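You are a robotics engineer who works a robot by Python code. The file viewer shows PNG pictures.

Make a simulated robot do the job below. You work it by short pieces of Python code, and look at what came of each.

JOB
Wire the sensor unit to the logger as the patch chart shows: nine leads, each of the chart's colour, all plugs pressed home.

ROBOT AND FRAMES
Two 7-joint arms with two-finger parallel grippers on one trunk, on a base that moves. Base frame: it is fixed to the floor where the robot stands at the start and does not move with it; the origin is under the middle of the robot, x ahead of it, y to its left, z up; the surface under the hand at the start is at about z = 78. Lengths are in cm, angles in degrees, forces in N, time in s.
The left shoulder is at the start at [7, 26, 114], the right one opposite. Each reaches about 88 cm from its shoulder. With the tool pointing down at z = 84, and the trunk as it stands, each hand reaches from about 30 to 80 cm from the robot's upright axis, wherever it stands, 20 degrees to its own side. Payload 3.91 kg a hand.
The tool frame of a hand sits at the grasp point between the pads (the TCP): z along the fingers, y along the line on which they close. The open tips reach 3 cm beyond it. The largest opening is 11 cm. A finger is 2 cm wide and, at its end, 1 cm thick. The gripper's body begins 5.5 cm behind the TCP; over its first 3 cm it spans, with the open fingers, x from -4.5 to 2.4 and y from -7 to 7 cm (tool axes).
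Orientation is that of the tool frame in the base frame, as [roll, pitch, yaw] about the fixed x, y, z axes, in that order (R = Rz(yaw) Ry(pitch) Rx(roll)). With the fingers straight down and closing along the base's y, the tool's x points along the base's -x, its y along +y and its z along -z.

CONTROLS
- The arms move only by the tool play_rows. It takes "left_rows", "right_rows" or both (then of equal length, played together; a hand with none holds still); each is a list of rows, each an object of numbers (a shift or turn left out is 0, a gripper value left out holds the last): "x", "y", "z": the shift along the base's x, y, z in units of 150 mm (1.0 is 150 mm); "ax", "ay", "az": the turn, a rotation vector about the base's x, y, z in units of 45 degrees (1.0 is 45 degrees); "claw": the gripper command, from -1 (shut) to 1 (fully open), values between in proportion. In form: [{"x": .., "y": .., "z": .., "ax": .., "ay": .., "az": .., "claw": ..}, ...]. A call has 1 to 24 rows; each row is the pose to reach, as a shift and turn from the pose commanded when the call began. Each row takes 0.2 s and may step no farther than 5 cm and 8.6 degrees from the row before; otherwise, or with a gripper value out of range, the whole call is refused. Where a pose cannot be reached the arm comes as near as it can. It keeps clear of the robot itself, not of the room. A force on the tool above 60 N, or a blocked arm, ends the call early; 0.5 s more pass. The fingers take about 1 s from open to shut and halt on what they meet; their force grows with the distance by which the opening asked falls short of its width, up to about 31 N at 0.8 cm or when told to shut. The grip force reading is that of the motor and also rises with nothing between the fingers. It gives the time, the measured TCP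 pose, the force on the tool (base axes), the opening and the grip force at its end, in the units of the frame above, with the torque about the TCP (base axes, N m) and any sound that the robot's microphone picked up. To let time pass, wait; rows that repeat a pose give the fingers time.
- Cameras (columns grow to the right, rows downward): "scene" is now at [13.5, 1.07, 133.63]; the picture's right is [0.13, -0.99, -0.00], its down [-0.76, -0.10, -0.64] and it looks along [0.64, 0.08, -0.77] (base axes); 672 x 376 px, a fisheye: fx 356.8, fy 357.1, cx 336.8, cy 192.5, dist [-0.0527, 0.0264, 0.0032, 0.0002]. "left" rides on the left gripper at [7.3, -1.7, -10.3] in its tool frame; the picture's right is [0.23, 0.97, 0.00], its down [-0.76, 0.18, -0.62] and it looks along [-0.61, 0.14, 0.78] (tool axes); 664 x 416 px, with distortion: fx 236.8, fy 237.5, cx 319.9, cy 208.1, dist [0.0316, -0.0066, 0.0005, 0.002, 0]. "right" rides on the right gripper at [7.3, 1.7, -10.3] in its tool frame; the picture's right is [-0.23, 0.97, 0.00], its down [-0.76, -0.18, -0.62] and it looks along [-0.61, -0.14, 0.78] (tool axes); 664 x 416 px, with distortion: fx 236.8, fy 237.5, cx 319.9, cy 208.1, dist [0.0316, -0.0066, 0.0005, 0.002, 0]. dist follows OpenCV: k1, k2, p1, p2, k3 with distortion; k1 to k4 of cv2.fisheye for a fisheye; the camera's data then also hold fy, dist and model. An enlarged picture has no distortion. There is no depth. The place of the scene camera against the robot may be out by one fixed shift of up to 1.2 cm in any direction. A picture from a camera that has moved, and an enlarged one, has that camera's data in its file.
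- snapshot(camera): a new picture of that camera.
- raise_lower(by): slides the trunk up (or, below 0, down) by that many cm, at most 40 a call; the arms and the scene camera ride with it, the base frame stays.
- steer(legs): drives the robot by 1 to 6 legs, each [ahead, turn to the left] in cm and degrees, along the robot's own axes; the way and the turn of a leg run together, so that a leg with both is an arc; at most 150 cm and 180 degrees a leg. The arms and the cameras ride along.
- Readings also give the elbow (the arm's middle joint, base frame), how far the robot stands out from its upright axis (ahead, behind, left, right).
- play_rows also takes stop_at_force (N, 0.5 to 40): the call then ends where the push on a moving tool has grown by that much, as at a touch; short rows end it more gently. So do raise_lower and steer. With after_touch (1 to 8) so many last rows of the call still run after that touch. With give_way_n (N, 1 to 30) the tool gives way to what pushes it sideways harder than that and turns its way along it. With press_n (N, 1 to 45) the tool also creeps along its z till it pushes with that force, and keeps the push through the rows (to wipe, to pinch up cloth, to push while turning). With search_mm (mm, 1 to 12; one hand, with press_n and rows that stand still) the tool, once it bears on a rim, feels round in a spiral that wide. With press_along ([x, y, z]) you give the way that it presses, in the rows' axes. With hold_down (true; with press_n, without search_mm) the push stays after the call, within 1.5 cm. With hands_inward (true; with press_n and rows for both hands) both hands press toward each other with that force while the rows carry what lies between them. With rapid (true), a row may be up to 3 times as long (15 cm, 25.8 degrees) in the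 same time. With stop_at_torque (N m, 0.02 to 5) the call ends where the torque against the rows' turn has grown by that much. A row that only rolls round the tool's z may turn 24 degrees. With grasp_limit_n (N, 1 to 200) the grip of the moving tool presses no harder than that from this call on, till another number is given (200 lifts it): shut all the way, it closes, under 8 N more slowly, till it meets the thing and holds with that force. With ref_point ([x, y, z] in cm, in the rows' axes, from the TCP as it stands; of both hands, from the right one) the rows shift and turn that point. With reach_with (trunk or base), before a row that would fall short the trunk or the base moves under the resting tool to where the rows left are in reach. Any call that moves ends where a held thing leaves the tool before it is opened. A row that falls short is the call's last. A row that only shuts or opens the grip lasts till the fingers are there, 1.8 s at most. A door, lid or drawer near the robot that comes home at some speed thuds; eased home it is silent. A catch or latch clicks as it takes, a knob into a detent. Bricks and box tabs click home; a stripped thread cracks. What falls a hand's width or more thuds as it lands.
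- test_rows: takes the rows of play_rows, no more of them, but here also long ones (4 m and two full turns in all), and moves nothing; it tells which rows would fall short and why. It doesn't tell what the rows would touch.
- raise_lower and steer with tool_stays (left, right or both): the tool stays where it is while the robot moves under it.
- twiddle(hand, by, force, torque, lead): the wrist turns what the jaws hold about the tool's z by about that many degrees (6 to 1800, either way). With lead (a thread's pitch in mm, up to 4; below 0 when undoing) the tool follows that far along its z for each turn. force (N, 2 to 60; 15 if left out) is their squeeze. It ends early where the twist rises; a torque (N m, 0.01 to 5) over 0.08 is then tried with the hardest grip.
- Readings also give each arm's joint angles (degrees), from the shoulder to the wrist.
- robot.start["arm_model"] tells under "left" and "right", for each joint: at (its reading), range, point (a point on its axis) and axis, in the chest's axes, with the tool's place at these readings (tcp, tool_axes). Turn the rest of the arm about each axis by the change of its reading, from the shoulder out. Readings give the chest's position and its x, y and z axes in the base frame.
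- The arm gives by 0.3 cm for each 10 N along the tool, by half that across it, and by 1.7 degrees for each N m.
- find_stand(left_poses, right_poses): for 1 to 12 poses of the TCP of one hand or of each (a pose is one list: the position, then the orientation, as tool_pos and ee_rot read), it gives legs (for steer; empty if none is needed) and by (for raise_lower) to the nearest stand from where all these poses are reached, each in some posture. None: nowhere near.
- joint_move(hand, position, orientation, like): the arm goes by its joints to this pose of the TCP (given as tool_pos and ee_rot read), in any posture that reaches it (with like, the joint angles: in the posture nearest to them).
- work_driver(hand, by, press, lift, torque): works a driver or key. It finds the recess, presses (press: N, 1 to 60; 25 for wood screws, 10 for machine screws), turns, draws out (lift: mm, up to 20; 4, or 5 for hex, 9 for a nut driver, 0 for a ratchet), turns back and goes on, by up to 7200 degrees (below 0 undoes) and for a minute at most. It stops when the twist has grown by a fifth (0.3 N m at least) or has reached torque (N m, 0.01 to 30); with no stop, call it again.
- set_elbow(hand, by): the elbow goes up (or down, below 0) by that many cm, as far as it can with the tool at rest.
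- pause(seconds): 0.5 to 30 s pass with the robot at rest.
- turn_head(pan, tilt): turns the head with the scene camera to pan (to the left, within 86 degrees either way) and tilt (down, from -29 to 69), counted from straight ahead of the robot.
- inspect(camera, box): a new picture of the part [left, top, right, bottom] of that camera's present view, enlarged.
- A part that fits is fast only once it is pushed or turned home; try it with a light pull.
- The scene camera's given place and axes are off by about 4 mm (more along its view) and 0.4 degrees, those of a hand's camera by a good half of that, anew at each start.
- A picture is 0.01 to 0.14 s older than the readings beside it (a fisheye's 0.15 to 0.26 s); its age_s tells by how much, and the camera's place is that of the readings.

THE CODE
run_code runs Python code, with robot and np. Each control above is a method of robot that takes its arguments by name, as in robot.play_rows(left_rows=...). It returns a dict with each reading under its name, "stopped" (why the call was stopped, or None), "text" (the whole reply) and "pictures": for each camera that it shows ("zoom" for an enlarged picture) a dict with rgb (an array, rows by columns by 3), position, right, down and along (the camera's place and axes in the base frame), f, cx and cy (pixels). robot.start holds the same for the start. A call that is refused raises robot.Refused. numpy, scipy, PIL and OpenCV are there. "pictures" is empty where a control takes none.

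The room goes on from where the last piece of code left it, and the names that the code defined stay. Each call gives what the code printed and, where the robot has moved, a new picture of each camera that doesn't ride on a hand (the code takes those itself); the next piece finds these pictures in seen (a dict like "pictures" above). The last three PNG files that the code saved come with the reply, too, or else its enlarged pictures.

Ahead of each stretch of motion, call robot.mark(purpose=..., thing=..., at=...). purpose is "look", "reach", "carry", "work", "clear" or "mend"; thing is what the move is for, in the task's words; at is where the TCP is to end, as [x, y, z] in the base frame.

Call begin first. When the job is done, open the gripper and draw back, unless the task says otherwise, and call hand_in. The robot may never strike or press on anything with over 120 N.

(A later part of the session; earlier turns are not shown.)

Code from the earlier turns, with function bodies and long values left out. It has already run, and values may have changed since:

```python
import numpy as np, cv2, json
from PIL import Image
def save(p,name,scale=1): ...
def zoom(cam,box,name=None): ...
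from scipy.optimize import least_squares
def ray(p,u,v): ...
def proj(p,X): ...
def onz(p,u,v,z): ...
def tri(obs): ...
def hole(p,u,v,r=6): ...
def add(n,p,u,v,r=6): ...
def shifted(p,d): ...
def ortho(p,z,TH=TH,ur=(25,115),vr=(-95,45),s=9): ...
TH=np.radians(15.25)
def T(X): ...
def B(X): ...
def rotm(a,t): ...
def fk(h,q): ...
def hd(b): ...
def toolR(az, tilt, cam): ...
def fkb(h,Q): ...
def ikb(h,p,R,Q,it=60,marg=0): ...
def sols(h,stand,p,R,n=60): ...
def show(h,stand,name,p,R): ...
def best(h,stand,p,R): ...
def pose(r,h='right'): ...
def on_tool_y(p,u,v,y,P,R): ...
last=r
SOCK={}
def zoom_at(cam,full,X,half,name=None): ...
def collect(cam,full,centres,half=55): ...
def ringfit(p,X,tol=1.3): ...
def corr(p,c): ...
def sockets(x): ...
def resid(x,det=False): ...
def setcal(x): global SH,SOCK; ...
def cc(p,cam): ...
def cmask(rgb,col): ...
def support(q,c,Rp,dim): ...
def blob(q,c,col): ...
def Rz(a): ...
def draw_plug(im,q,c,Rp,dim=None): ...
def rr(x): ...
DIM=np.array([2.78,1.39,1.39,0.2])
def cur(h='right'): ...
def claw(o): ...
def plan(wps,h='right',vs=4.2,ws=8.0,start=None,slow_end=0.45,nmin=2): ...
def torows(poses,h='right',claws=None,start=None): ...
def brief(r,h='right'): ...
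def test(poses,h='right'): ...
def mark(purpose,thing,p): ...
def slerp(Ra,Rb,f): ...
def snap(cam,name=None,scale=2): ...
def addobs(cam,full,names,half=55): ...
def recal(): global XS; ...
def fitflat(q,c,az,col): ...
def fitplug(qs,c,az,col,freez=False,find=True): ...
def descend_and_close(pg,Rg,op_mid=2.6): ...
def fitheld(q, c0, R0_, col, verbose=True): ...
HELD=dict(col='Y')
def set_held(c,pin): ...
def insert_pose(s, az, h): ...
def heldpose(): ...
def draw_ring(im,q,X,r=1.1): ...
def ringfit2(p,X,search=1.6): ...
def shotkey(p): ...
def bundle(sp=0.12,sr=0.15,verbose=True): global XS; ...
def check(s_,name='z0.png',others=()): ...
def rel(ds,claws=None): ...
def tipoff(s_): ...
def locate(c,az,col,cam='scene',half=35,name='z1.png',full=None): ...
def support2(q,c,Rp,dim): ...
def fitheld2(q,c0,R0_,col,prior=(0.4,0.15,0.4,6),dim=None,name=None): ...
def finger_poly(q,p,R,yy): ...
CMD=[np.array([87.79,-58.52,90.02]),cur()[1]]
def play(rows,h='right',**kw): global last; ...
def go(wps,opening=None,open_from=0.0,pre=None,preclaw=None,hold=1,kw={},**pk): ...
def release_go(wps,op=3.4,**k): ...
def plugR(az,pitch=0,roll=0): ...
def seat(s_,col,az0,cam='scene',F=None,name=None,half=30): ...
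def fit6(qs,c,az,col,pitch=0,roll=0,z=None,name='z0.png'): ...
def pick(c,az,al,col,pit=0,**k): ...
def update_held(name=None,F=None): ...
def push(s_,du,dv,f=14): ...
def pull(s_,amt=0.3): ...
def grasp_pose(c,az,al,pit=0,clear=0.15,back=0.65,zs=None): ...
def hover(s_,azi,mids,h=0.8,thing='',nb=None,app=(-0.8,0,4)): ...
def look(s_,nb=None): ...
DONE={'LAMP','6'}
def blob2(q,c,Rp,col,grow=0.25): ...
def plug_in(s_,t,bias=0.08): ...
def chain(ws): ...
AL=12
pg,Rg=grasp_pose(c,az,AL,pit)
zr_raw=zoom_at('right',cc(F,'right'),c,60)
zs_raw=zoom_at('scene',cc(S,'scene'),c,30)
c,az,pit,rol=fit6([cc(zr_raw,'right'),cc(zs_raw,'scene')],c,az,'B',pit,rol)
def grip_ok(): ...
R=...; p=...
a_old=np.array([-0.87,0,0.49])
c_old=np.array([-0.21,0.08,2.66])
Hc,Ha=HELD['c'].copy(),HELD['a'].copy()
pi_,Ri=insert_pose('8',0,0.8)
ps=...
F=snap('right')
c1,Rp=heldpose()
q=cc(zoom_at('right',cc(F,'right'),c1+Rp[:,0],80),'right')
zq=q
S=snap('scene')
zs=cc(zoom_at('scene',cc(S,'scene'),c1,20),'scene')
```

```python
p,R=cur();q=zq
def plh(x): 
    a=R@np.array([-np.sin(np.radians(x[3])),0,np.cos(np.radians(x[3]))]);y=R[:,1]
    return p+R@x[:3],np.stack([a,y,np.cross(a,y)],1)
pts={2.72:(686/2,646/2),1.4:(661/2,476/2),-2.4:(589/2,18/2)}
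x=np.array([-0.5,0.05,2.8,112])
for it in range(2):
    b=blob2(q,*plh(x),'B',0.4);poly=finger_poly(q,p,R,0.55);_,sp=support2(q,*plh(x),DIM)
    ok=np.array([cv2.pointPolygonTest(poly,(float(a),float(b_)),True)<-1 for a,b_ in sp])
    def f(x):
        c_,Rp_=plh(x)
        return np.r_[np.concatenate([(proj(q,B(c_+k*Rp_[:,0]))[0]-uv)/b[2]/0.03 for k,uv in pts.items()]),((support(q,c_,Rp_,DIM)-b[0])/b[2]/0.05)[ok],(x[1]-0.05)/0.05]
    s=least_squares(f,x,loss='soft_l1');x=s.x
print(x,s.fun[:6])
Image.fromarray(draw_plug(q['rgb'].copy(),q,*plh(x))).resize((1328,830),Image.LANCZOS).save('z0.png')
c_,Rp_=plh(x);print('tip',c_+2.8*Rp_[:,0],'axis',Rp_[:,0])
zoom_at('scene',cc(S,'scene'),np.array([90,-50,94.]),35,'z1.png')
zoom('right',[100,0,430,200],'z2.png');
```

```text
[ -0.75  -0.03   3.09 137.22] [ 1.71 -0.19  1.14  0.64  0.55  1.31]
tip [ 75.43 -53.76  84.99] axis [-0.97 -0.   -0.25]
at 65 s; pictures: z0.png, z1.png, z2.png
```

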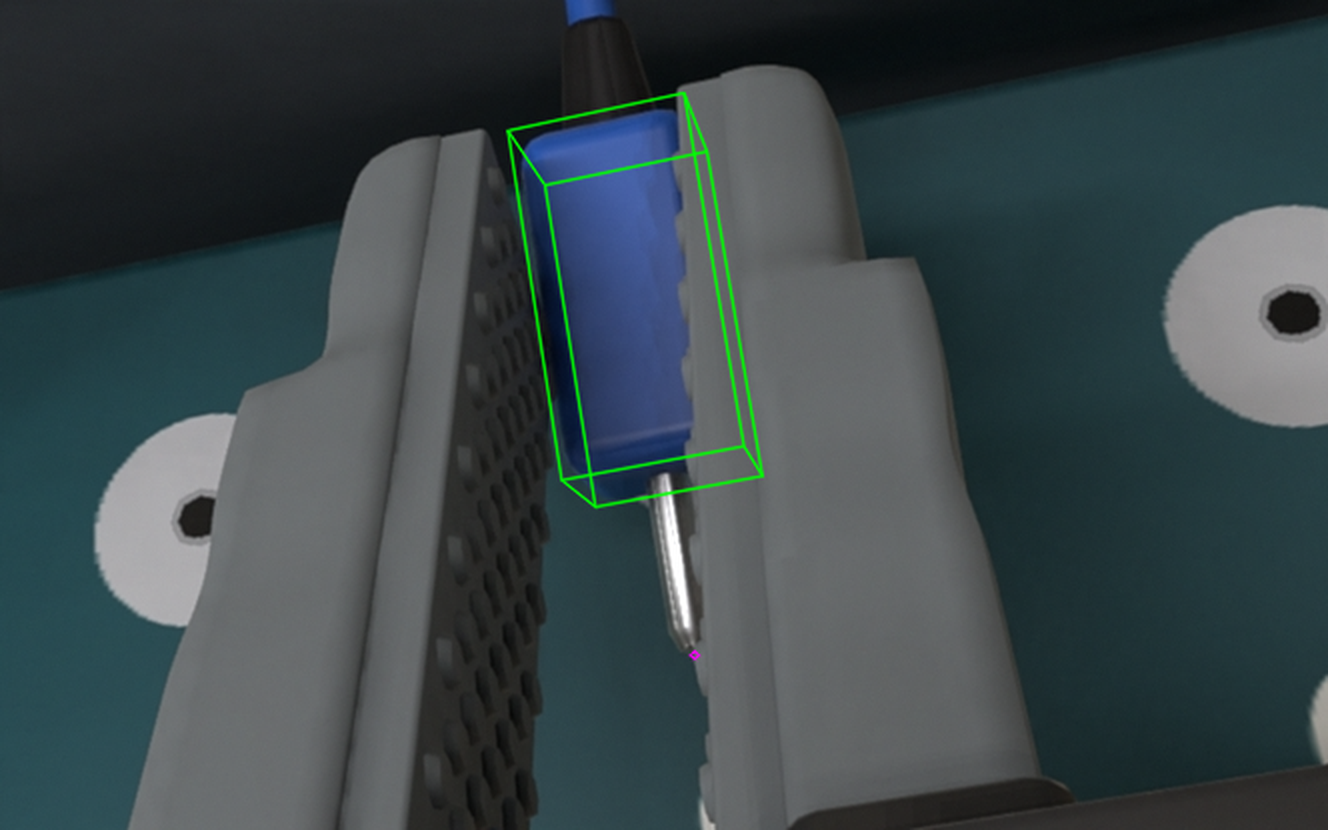

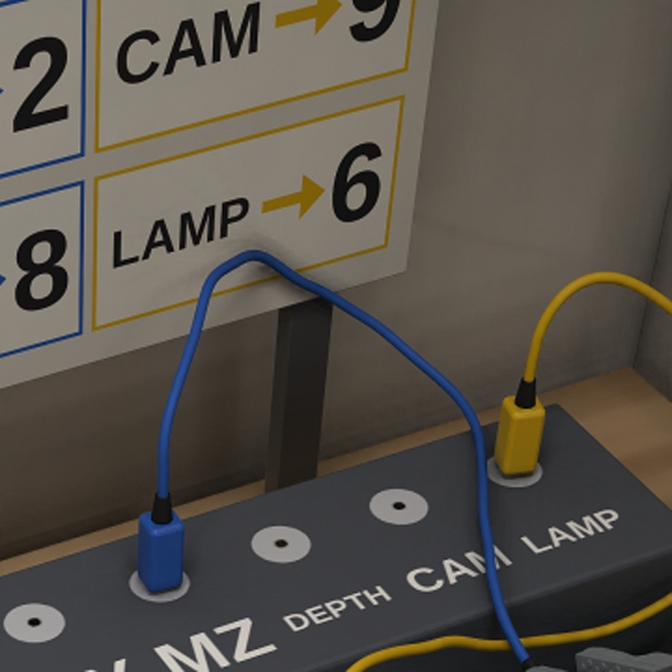

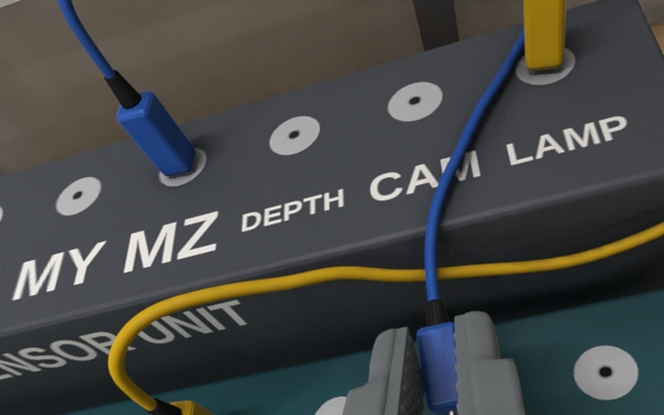

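```python
r=robot.snapshot(camera='right');print([k for k in r.keys()]);print(r['text'][:300])
Tq=[];Fq=[]
for i in range(12):
    r=robot.inspect(camera='right',box=[280,130,360,230])
    if 'right_ft_torque' in r: Tq.append(T(r['right_ft_torque']));Fq.append(T(r['right_contact_force']))
if Tq: print(np.mean(Tq,0)*100,np.std(Tq,0)*100,np.mean(Fq,0))
Lf=snap('left','l.png')
```

```text
['stopped', 'text', 'taken', 'pictures']
taken
at 65 s; pictures: l.png
```

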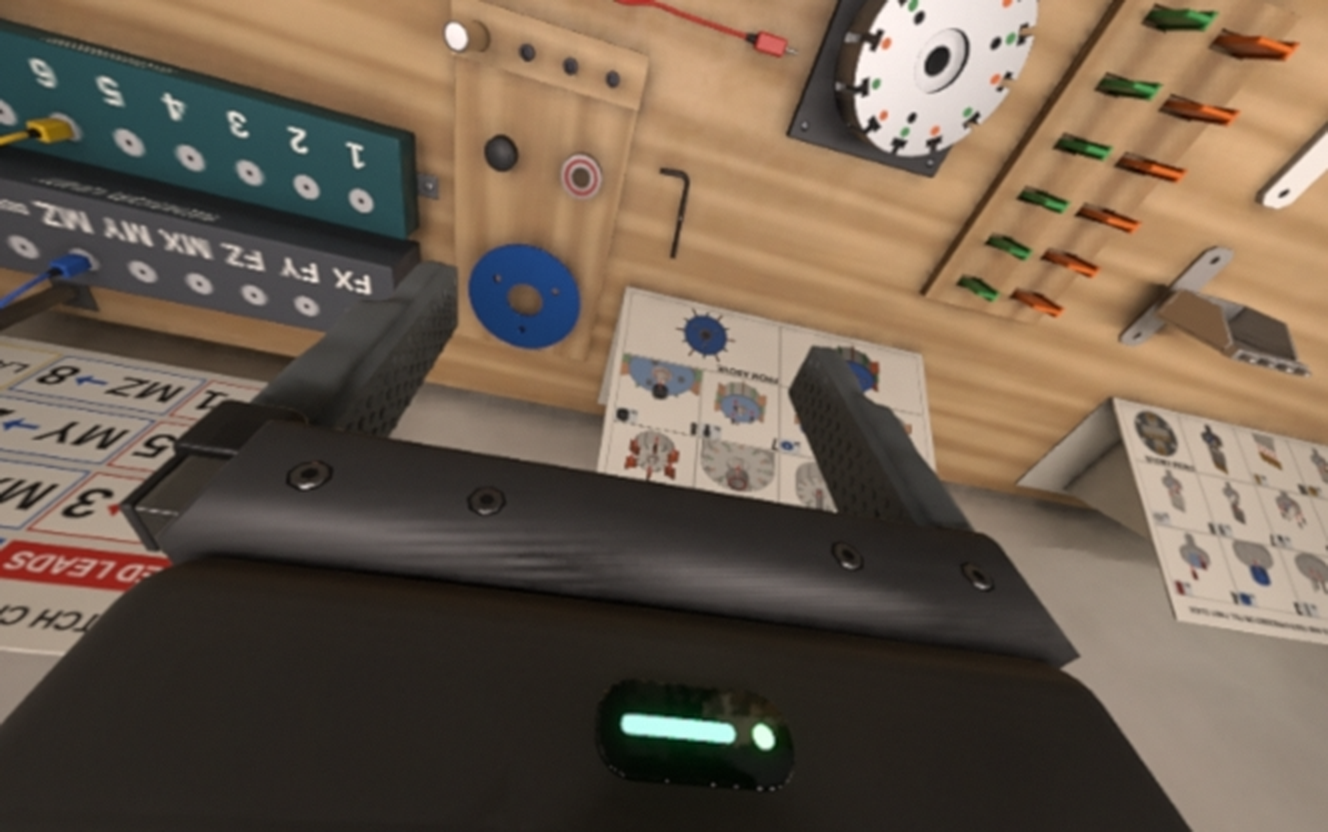

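```python
HELD['c']=x[:3].copy();HELD['a']=np.array([-np.sin(np.radians(x[3])),0,np.cos(np.radians(x[3]))])
p,R=cur();Rd=toolR(20,45,1);pd=np.array([63.5,-58.5,79.9])-Rd@HELD['c']
mark('mend','blue plug that turned in the grip',pd-[0,0,1.1])
go([(p+[-6,-1,1.5],slerp(R,Rd,0.3)),(pd+[0.5,0,4],Rd),(pd,Rd)])
F=snap('right','r.png');c1,Rp=heldpose();q=cc(zoom_at('right',cc(F,'right'),c1+Rp[:,0],80),'right')
Image.fromarray(draw_plug(q['rgb'].copy(),q,c1,Rp)).resize((1328,830),Image.LANCZOS).save('z0.png')
S=snap('scene');zoom_at('scene',cc(S,'scene'),np.array([76,-52,86.]),75,'z1.png');print(T(last['right_ft_torque']))
```

```text
t 66.6 stop: None | tcp [ 61.8  -59.21  82.56] F [ 0.25  0.55 -0.1 ] open 1.26 grip 30.6 
   q [55.4, 75.3, -103.3, 79.3, 1.9, 10.4, -100.5] elbow [ 27.66 -63.08 118.59] chest z 126.3
   >> right joints allow a turn about the tool's z of: [280.0, -80.0]
   meas-cmd [-0.15 -0.12 -0.05] [ 0.4  -0.07  0.2 ]
   rows 8
[-0.01 -0.02 -0.03]
at 67 s; pictures: scene, r.png, z0.png, z1.png
```

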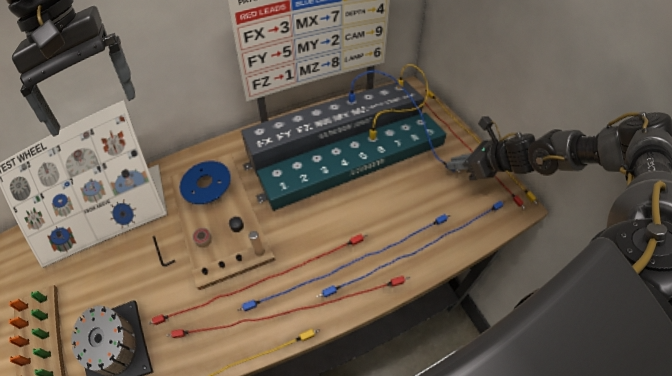

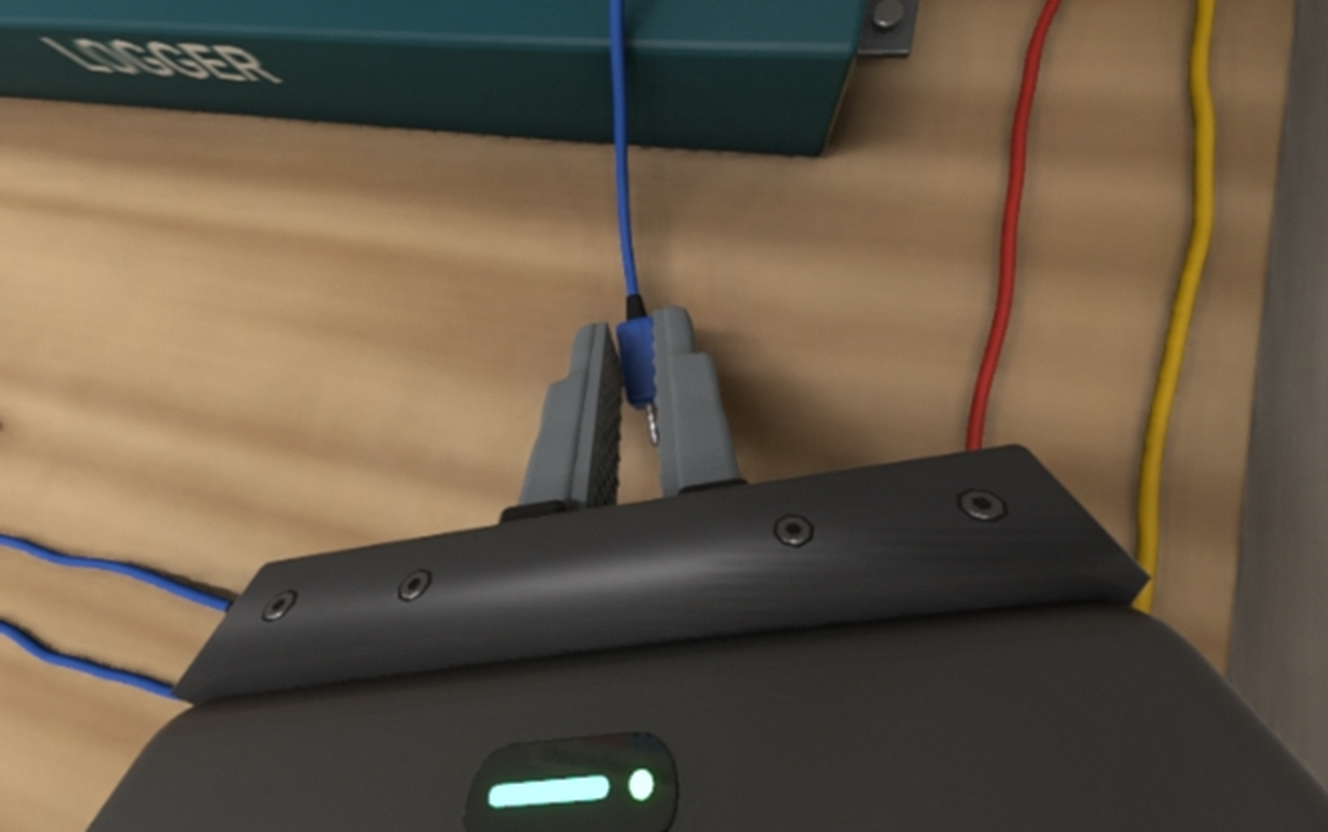

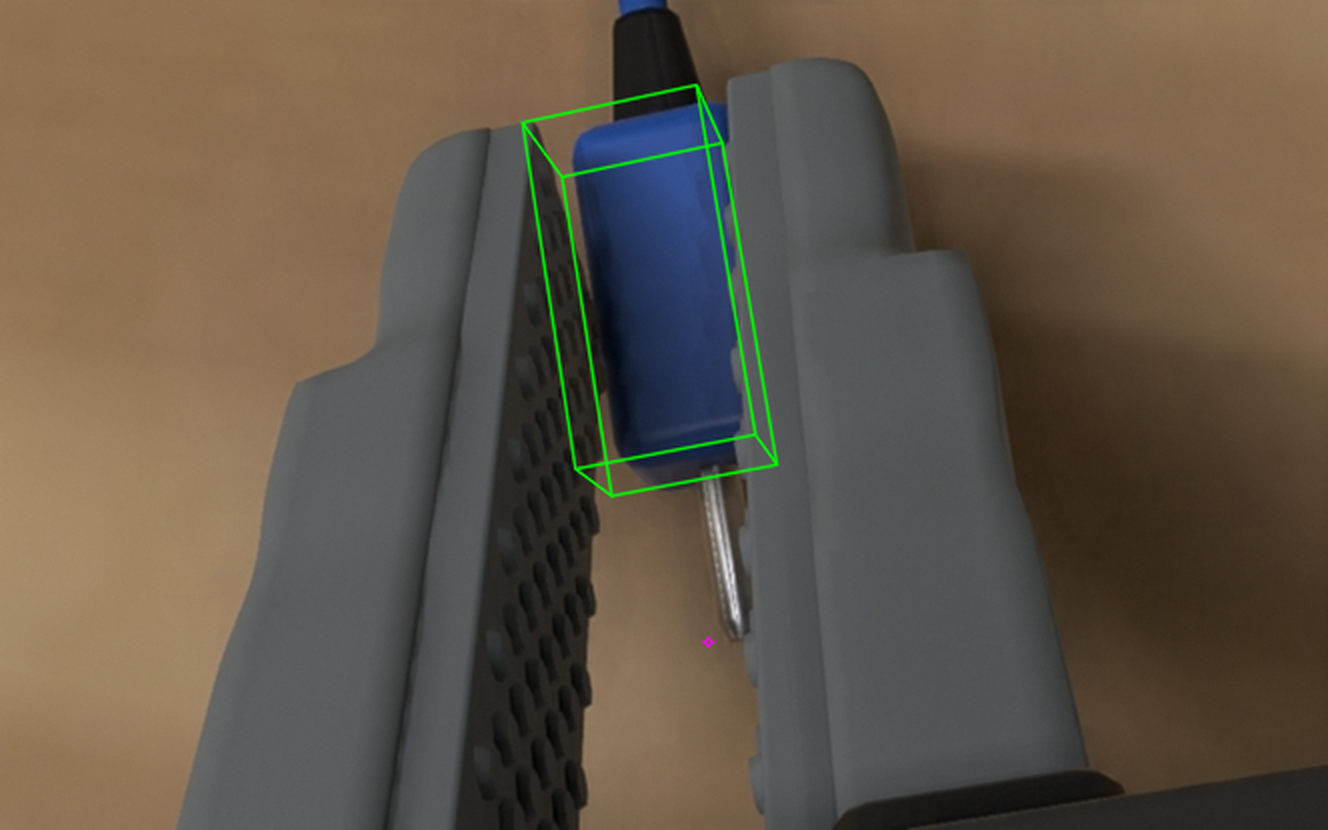

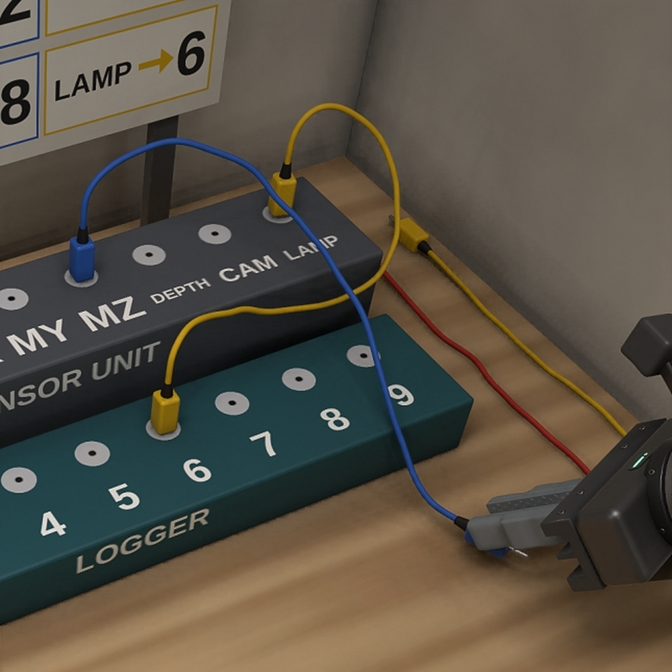

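```python
c1,Rp=heldpose();print(c1,Rp[:,0]);p,R=cur()
pdn=CMD[0]+[0,0,78.75-c1[2]]
c=np.array([c1[0],c1[1],78.9]);az=-160;AL=10
pg,Rg=grasp_pose(c,az,AL,15)
mark('mend','blue plug that turned in the grip',pg)
go([(pdn+[0,0,2.5],slerp(R,Rg,0.15)),(pg+[0,0,4.0],Rg)],pre=[(pdn+[0,0,0.3],CMD[1].copy()),(pdn,CMD[1].copy()),(pdn,CMD[1].copy())],preclaw=[None,None,claw(3.8)],ws=7)
F=snap('right','r.png');zr_raw=zoom_at('right',cc(F,'right'),c,60)
S=snap('scene');zs_raw=zoom_at('scene',cc(S,'scene'),c,30)
c,az,pit,rol=fit6([cc(zr_raw,'right'),cc(zs_raw,'scene')],c,az,'B',15,0)
```

```text
[ 63.35 -58.59  79.85] [-0.94 -0.35  0.04]
t 70.2 stop: None | tcp [ 64.06 -58.44  85.3 ] F [ 0.25  0.55 -0.4 ] open 3.78 grip 0.2 
   q [83.5, 43.0, -121.2, 45.0, -69.9, 18.8, -103.8] elbow [ 47.01 -50.95 120.88] chest z 125.91
   >> right joints allow a turn about the tool's z of: [290.0, -80.0]
   meas-cmd [-0.08 -0.13  0.02] [ 0.45 -0.37 -0.3 ]
   rows 14
  plug [ 62.07 -59.09  78.92] az,pitch,roll [-166.57   19.37    0.66] lowest 77.86 resid 0.008 [-0.22 -0.18]
at 70 s; pictures: scene, r.png, z0.png
```

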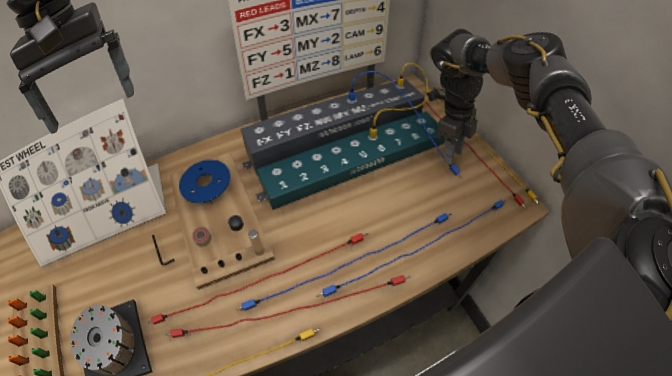

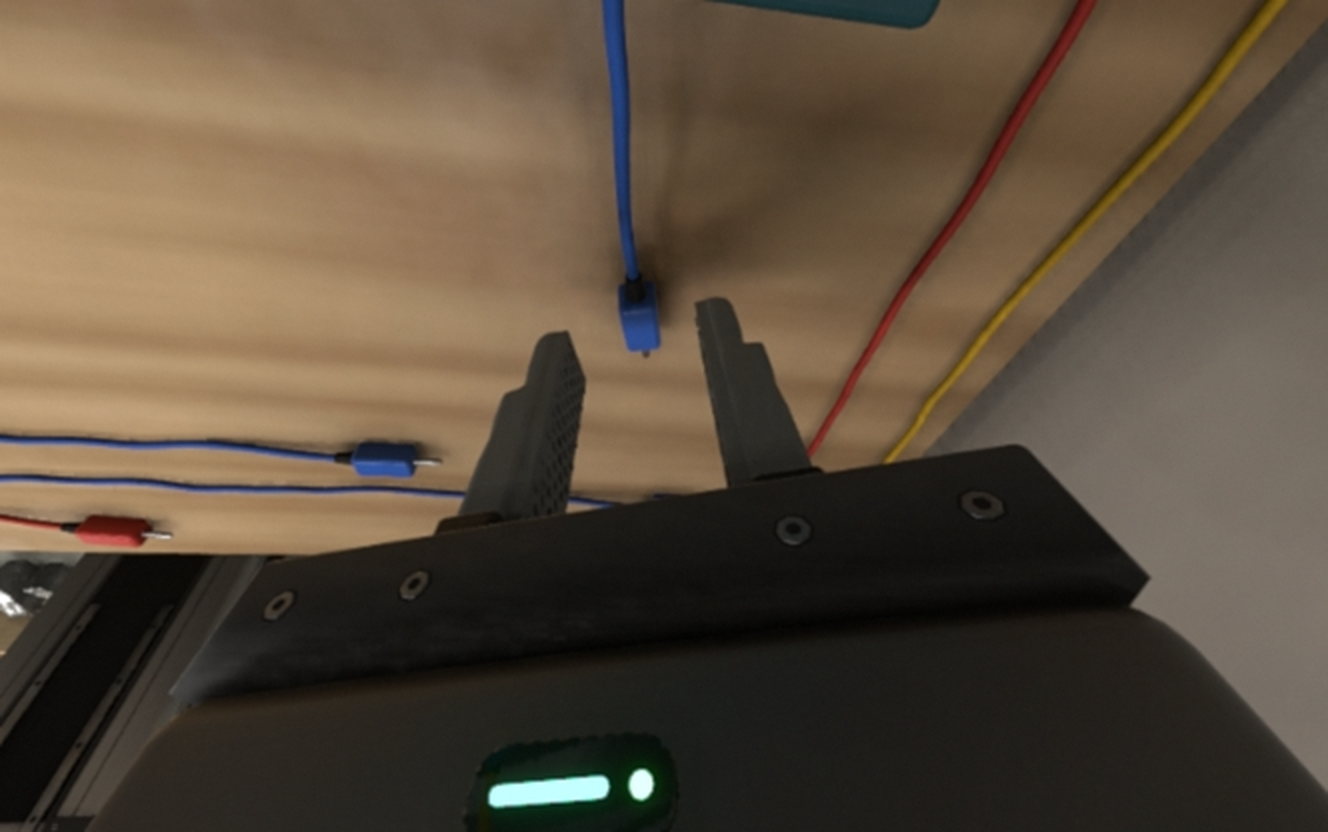

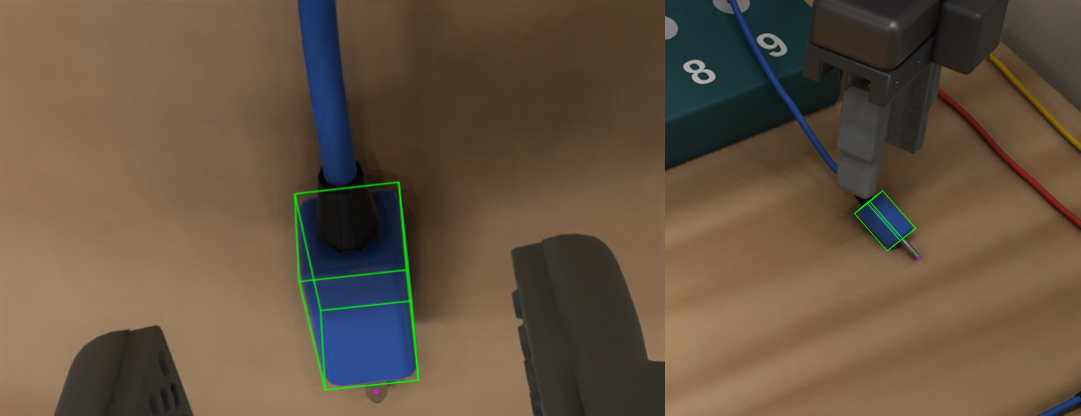

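```python
mark('mend','blue plug, new grip',grasp_pose(c,az,AL,pit)[0])
pick(c,az,AL,'B',pit,back=0.6)
if grip_ok():
    p,R=cur();pi_,Ri=insert_pose('8',0,0.8)
    mark('carry','blue lead to logger 8',insert_pose('8',0,-1.4)[0])
    go([(p+[0,0.5,7],slerp(R,Ri,0.05)),(np.array([69,-55,94.]),Ri)],ws=6,vs=3.5,hold=0)
    F=snap('right','r.png');update_held('z0.png',F)
    S=snap('scene');zoom_at('scene',cc(S,'scene'),np.array([78,-52,90.]),75,'z1.png')
```

```text
t 72.2 stop: None | tcp [ 62.94 -58.89  81.32] F [-0.04 -0.92  0.7 ] open 1.28 grip 30.8 
   q [77.7, 41.9, -120.1, 40.1, -66.8, 20.2, -99.6] elbow [ 46.87 -50.53 117.58] chest z 125.91
   >> right joints allow a turn about the tool's z of: [310.0, -90.0]
   meas-cmd [ 0.03 -0.08  0.06] [ 0.46 -0.43 -0.  ]
   off the aim [0.08 0.01 0.04]
  held centre [-0.47  0.    2.51] pin [-0.87  0.    0.49] phi 60.8
  in hand: centre [-0.45  0.05  2.48] pin [-0.89  0.    0.45] shift [ 0.02  0.05 -0.03 -2.34] resid 0.014 n 18
  phi 63.2 finger corner behind face 0.67
t 75.6 stop: None | tcp [ 68.93 -55.18  93.98] F [-0.51  0.04 -0.2 ] open 1.28 grip 30.9 
   q [66.4, 76.7, -107.2, 97.7, 15.1, -20.8, -91.1] elbow [ 27.98 -63.45 120.24] chest z 126.17
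   >> right joints allow a turn about the tool's z of: [270.0, -80.0]
   meas-cmd [-0.07 -0.18 -0.02] [ 0.31 -0.73  0.48]
   rows 15
  in hand: centre [-0.08  0.06  2.17] pin [-0.86  0.    0.51] shift [ 0.37  0.01 -0.31  3.58] resid 0.013 n 19
  phi 59.6 finger corner behind face 0.19
at 76 s; pictures: scene, r.png, z0.png, z1.png
```

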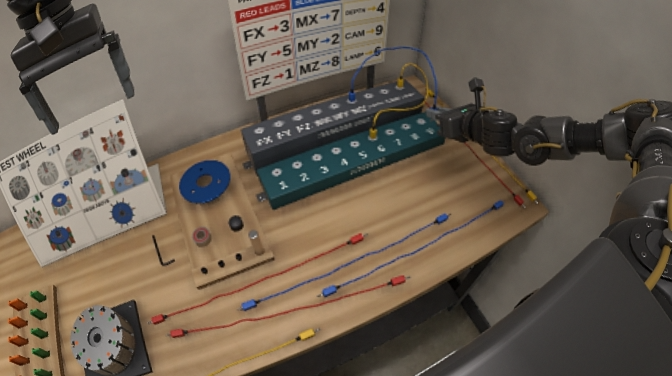

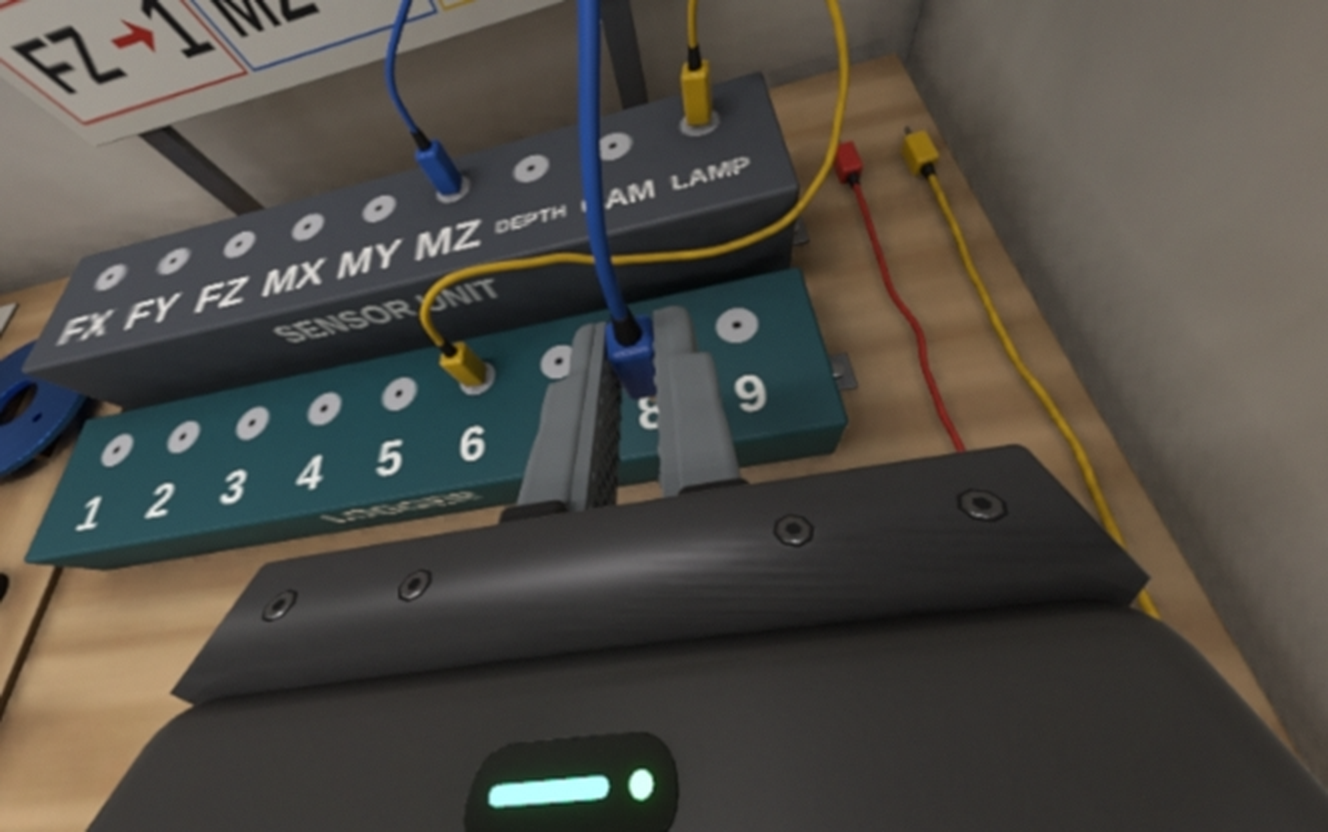

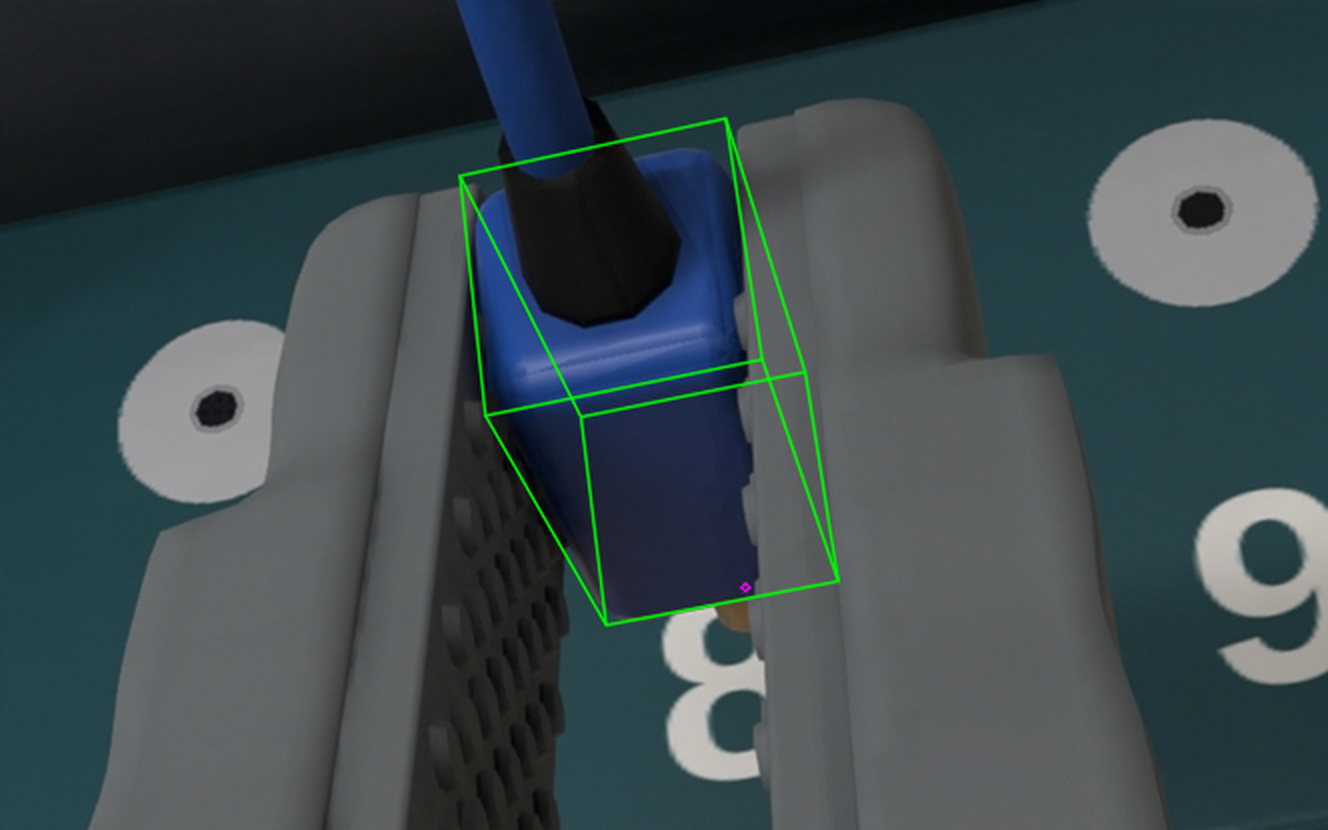

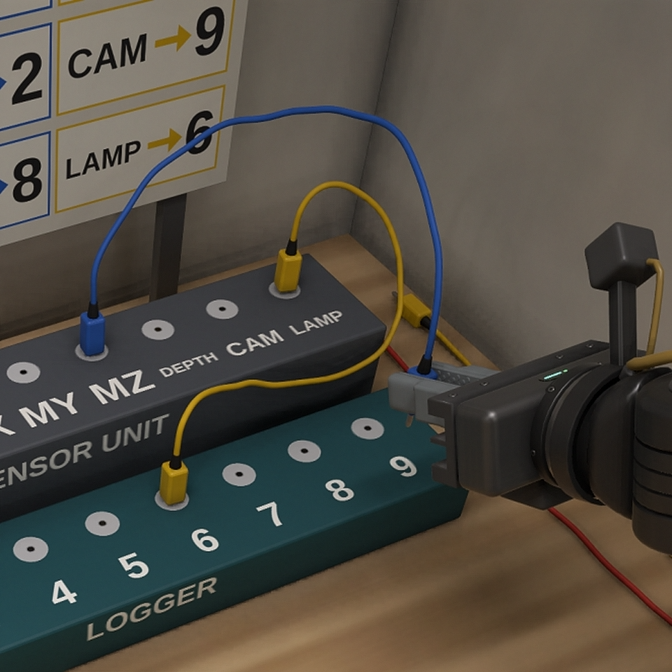

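```python
HELD['c']=np.array([-0.28,0.05,2.38]);HELD['a']=np.array([-np.sin(np.radians(61.5)),0,np.cos(np.radians(61.5))])
pi_,Ri=insert_pose('8',0,0.8)
go([(pi_+[-1.2,-0.1,4],Ri),(pi_,Ri)],vs=3,hold=1)
t=look('8')
S=snap('scene');c1,Rp=heldpose();zs=cc(zoom_at('scene',cc(S,'scene'),c1,20),'scene');im=draw_plug(zs['rgb'].copy(),zs,c1,Rp);draw_ring(im,zs,SOCK['8']);Image.fromarray(im).save('z1.png')
```

```text
t 77.5 stop: None | tcp [ 76.21 -53.9   87.54] F [ 0.74  0.42 -0.1 ] open 1.28 grip 31.1 
   q [63.0, 61.4, -106.8, 76.8, 14.2, -15.9, -85.6] elbow [ 35.88 -59.17 116.16] chest z 126.14
   >> right joints allow a turn about the tool's z of: [360.0, -100.0]
   meas-cmd [-0.33  0.03 -0.1 ] [ 0.1  -0.3   0.33]
   rows 6
  in hand: centre [-0.03  0.01  2.4 ] pin [-0.88 -0.    0.47] shift [ 0.25 -0.04  0.02 -0.64] resid 0.004 n 21
  phi 62.1 finger corner behind face 0.26
  socket 7 seen off by [ 0.07 -0.02]
  socket 9 seen off by [ 0.08 -0.  ]
  TIP - SOCKET [-0.28  0.1   0.91]
at 78 s; pictures: scene, r.png, z0.png, z1.png
```

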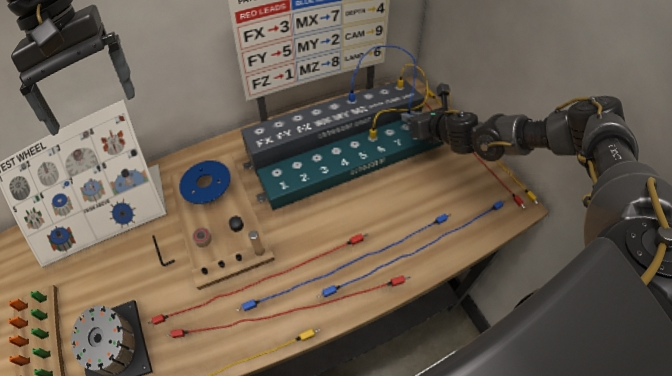

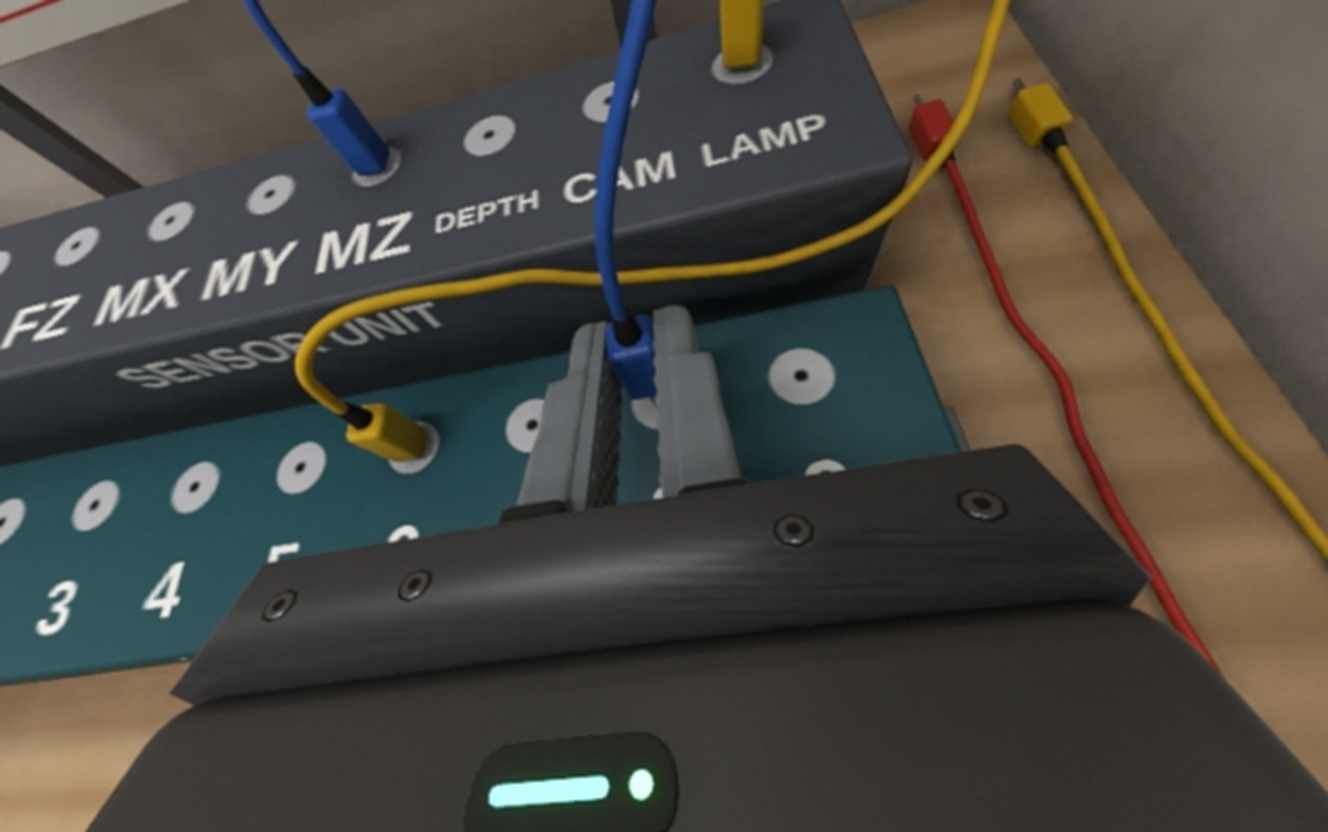

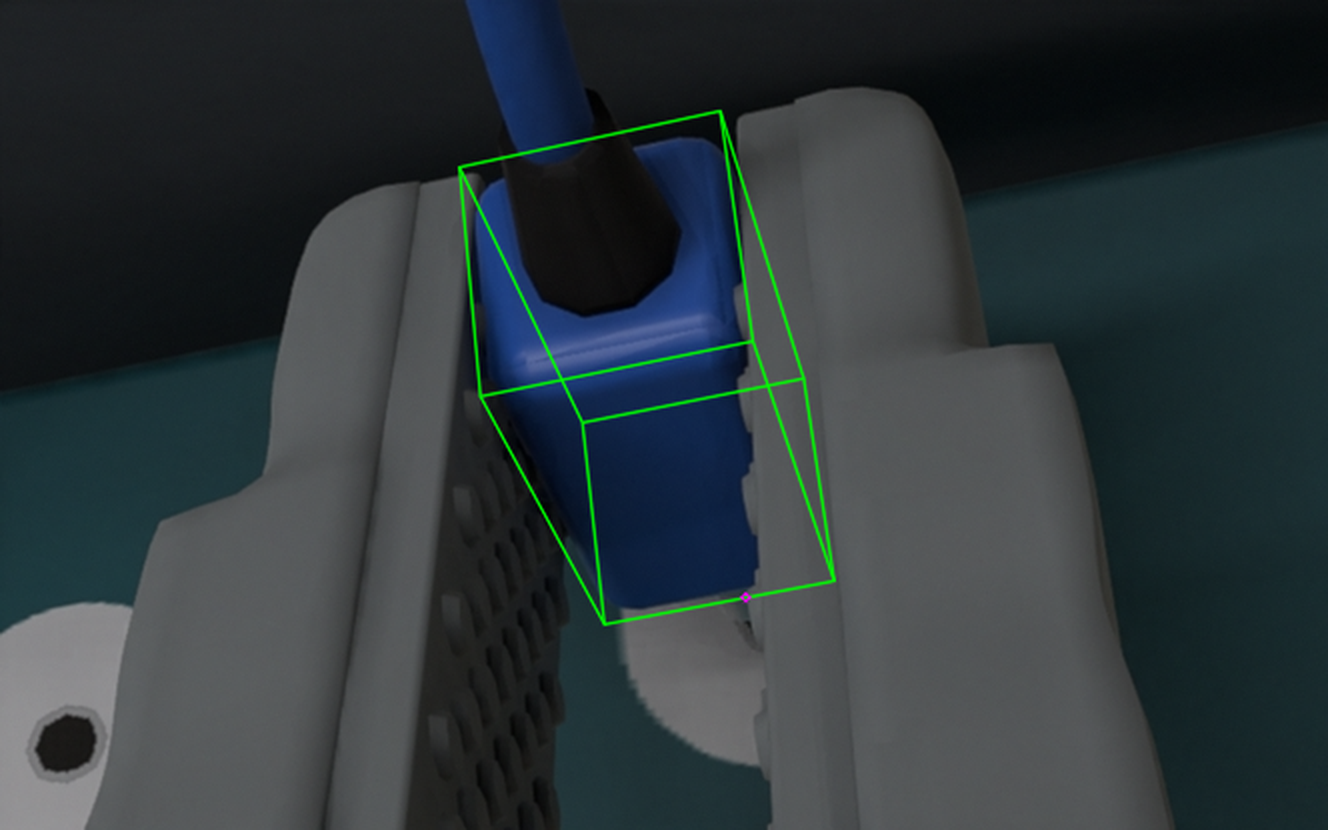

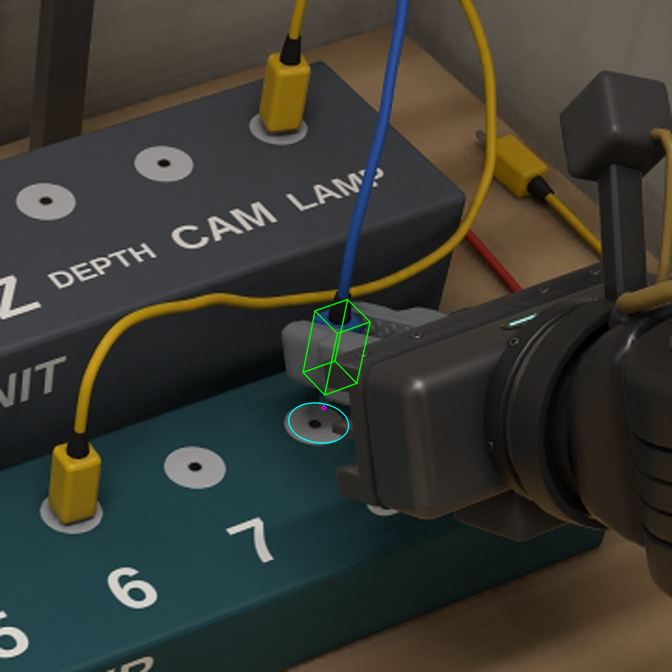

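```python
def plug_in(s_,t,bias=0.08,rec=0.5):
    zdir=cur()[1][:,2].copy();zdir[2]=0;zdir/=np.linalg.norm(zdir)
    lag=cur()[0]-CMD[0];lag[2]=0
    if np.linalg.norm(lag)<0.24: lag*=0.3
    d=-t+bias*zdir+rec*lag;r=push(s_,d[0],d[1])
    ok='snap' in r['text'] and tipoff(s_)[2]<-1.0
    if ok: pull(s_,0.36);DONE.add(s_)
    else: print('NOT HOME')
    return ok
plug_in('8',t)
S=snap('scene');Sc=cc(S,'scene');Image.fromarray(ortho(Sc,78.7,TH=TH,ur=(35,100),vr=(-80,45),s=10)).save('o0.png')
```

```text
t 80.6 stop: stopped in row 11 (right hand): the force on the tool changed by as much as was asked; the commanded pose now lies on the row's line, as far along as the tool got | tcp [ 76.56 -54.16  85.32] F [-4.03  0.06  2.9 ] open 1.28 grip 31.2 
   q [59.7, 58.4, -106.3, 71.1, 16.7, -13.5, -84.8] elbow [ 36.92 -58.04 114.36] chest z 126.18
   >> right joints allow a turn about the tool's z of: [360.0, -100.0]
   >> heard: snap
   >> stopped in row 11 (right hand): the force on the tool changed by as much as was asked; the commanded pose now lies on the row's line, as far along as the tool got
  tip-socket [ 0.19 -0.15 -1.29]
t 81.5 stop: None | tcp [ 76.58 -54.16  85.34] F [-1.24  1.17 -2.8 ] open 1.28 grip 31.3 
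   q [60.0, 58.8, -106.3, 71.8, 16.2, -13.8, -84.9] elbow [ 36.71 -58.05 114.41] chest z 126.18
   >> right joints allow a turn about the tool's z of: [360.0, -100.0]
   meas-cmd [ 0.02 -0.01 -0.34] [0.  0.5 0.1]
  pull 2.8 N, plug rose 0.00
at 81 s; pictures: scene, o0.png
```

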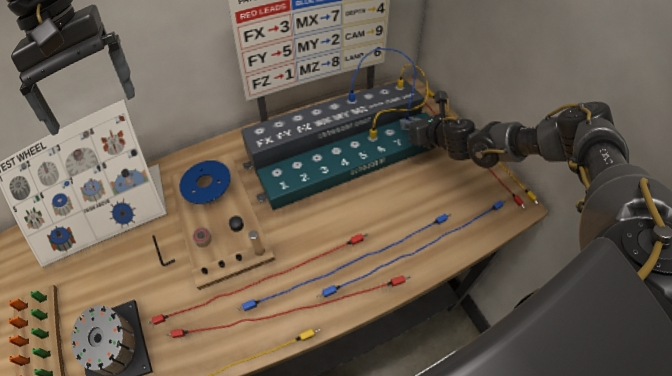

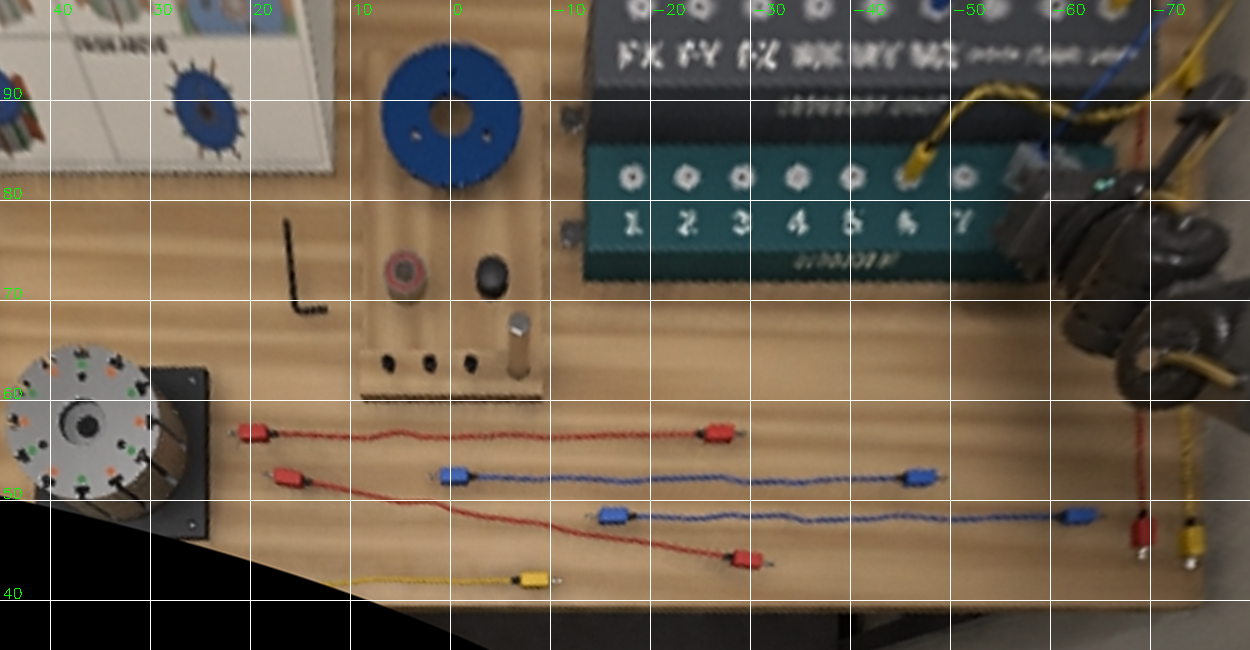

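```python
Lf=snap('left');X,e=tri([(cc(Lf,'left'),457/2,35/2),(cc(S,'scene'),506/2,467/2)]);print('pin top',T(X),e)
c=np.array([56.7,19.7,78.7]);zs_raw=zoom_at('scene',cc(S,'scene'),c,30);zl_raw=zoom_at('left',cc(Lf,'left'),c,40)
c,az,pit,rol=fit6([cc(zl_raw,'left'),cc(zs_raw,'scene')],c,90,'R')
AL=40;pg,Rg=grasp_pose(c,az,AL);p,R=cur()
w=[(p-4*R[:,2]+[0,0,0.5],R),(np.array([60,-30,96]),slerp(R,Rg,0.5)),(np.array([56,5,95]),slerp(R,Rg,0.92)),(pg+[0,0,4.5],Rg)]
Ri=toolR(0,50,1)
print(chain(w+[(pg,Rg),(pg+[-1,-2,8],Rg),(np.array([55,-10,102]),slerp(Rg,Ri,.5)),(SOCK['FZ']+[-4,0,11],Ri),(SOCK['FZ']+[-2,0,3],Ri)]))
for a_ in (-120,-150,180):
    for al in (5,12):
        pg2,Rg2=grasp_pose([57,-27,78.9],a_,al,15)
        print(a_,al,chain([(np.array([70,-30,98]),toolR(0,40,1)),(pg2+[0,0,4.5],Rg2),(pg2,Rg2)])[:150])
```

```text
pin top [62.04 -6.69 87.38] [0.12634333913971996, 0.1263433391397443]
  plug [56.26 19.54 78.11] az,pitch,roll [89.84 -4.4   0.71] lowest 77.31 resid 0.017 [-0.28 -0.38]
every row is in reach
-120 5 every row is in reach
-120 12 every row is in reach
-150 5 every row is in reach
-150 12 every row is in reach
180 5 every row is in reach
180 12 every row is in reach
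at 81 s; pictures: scene, z0.png
```

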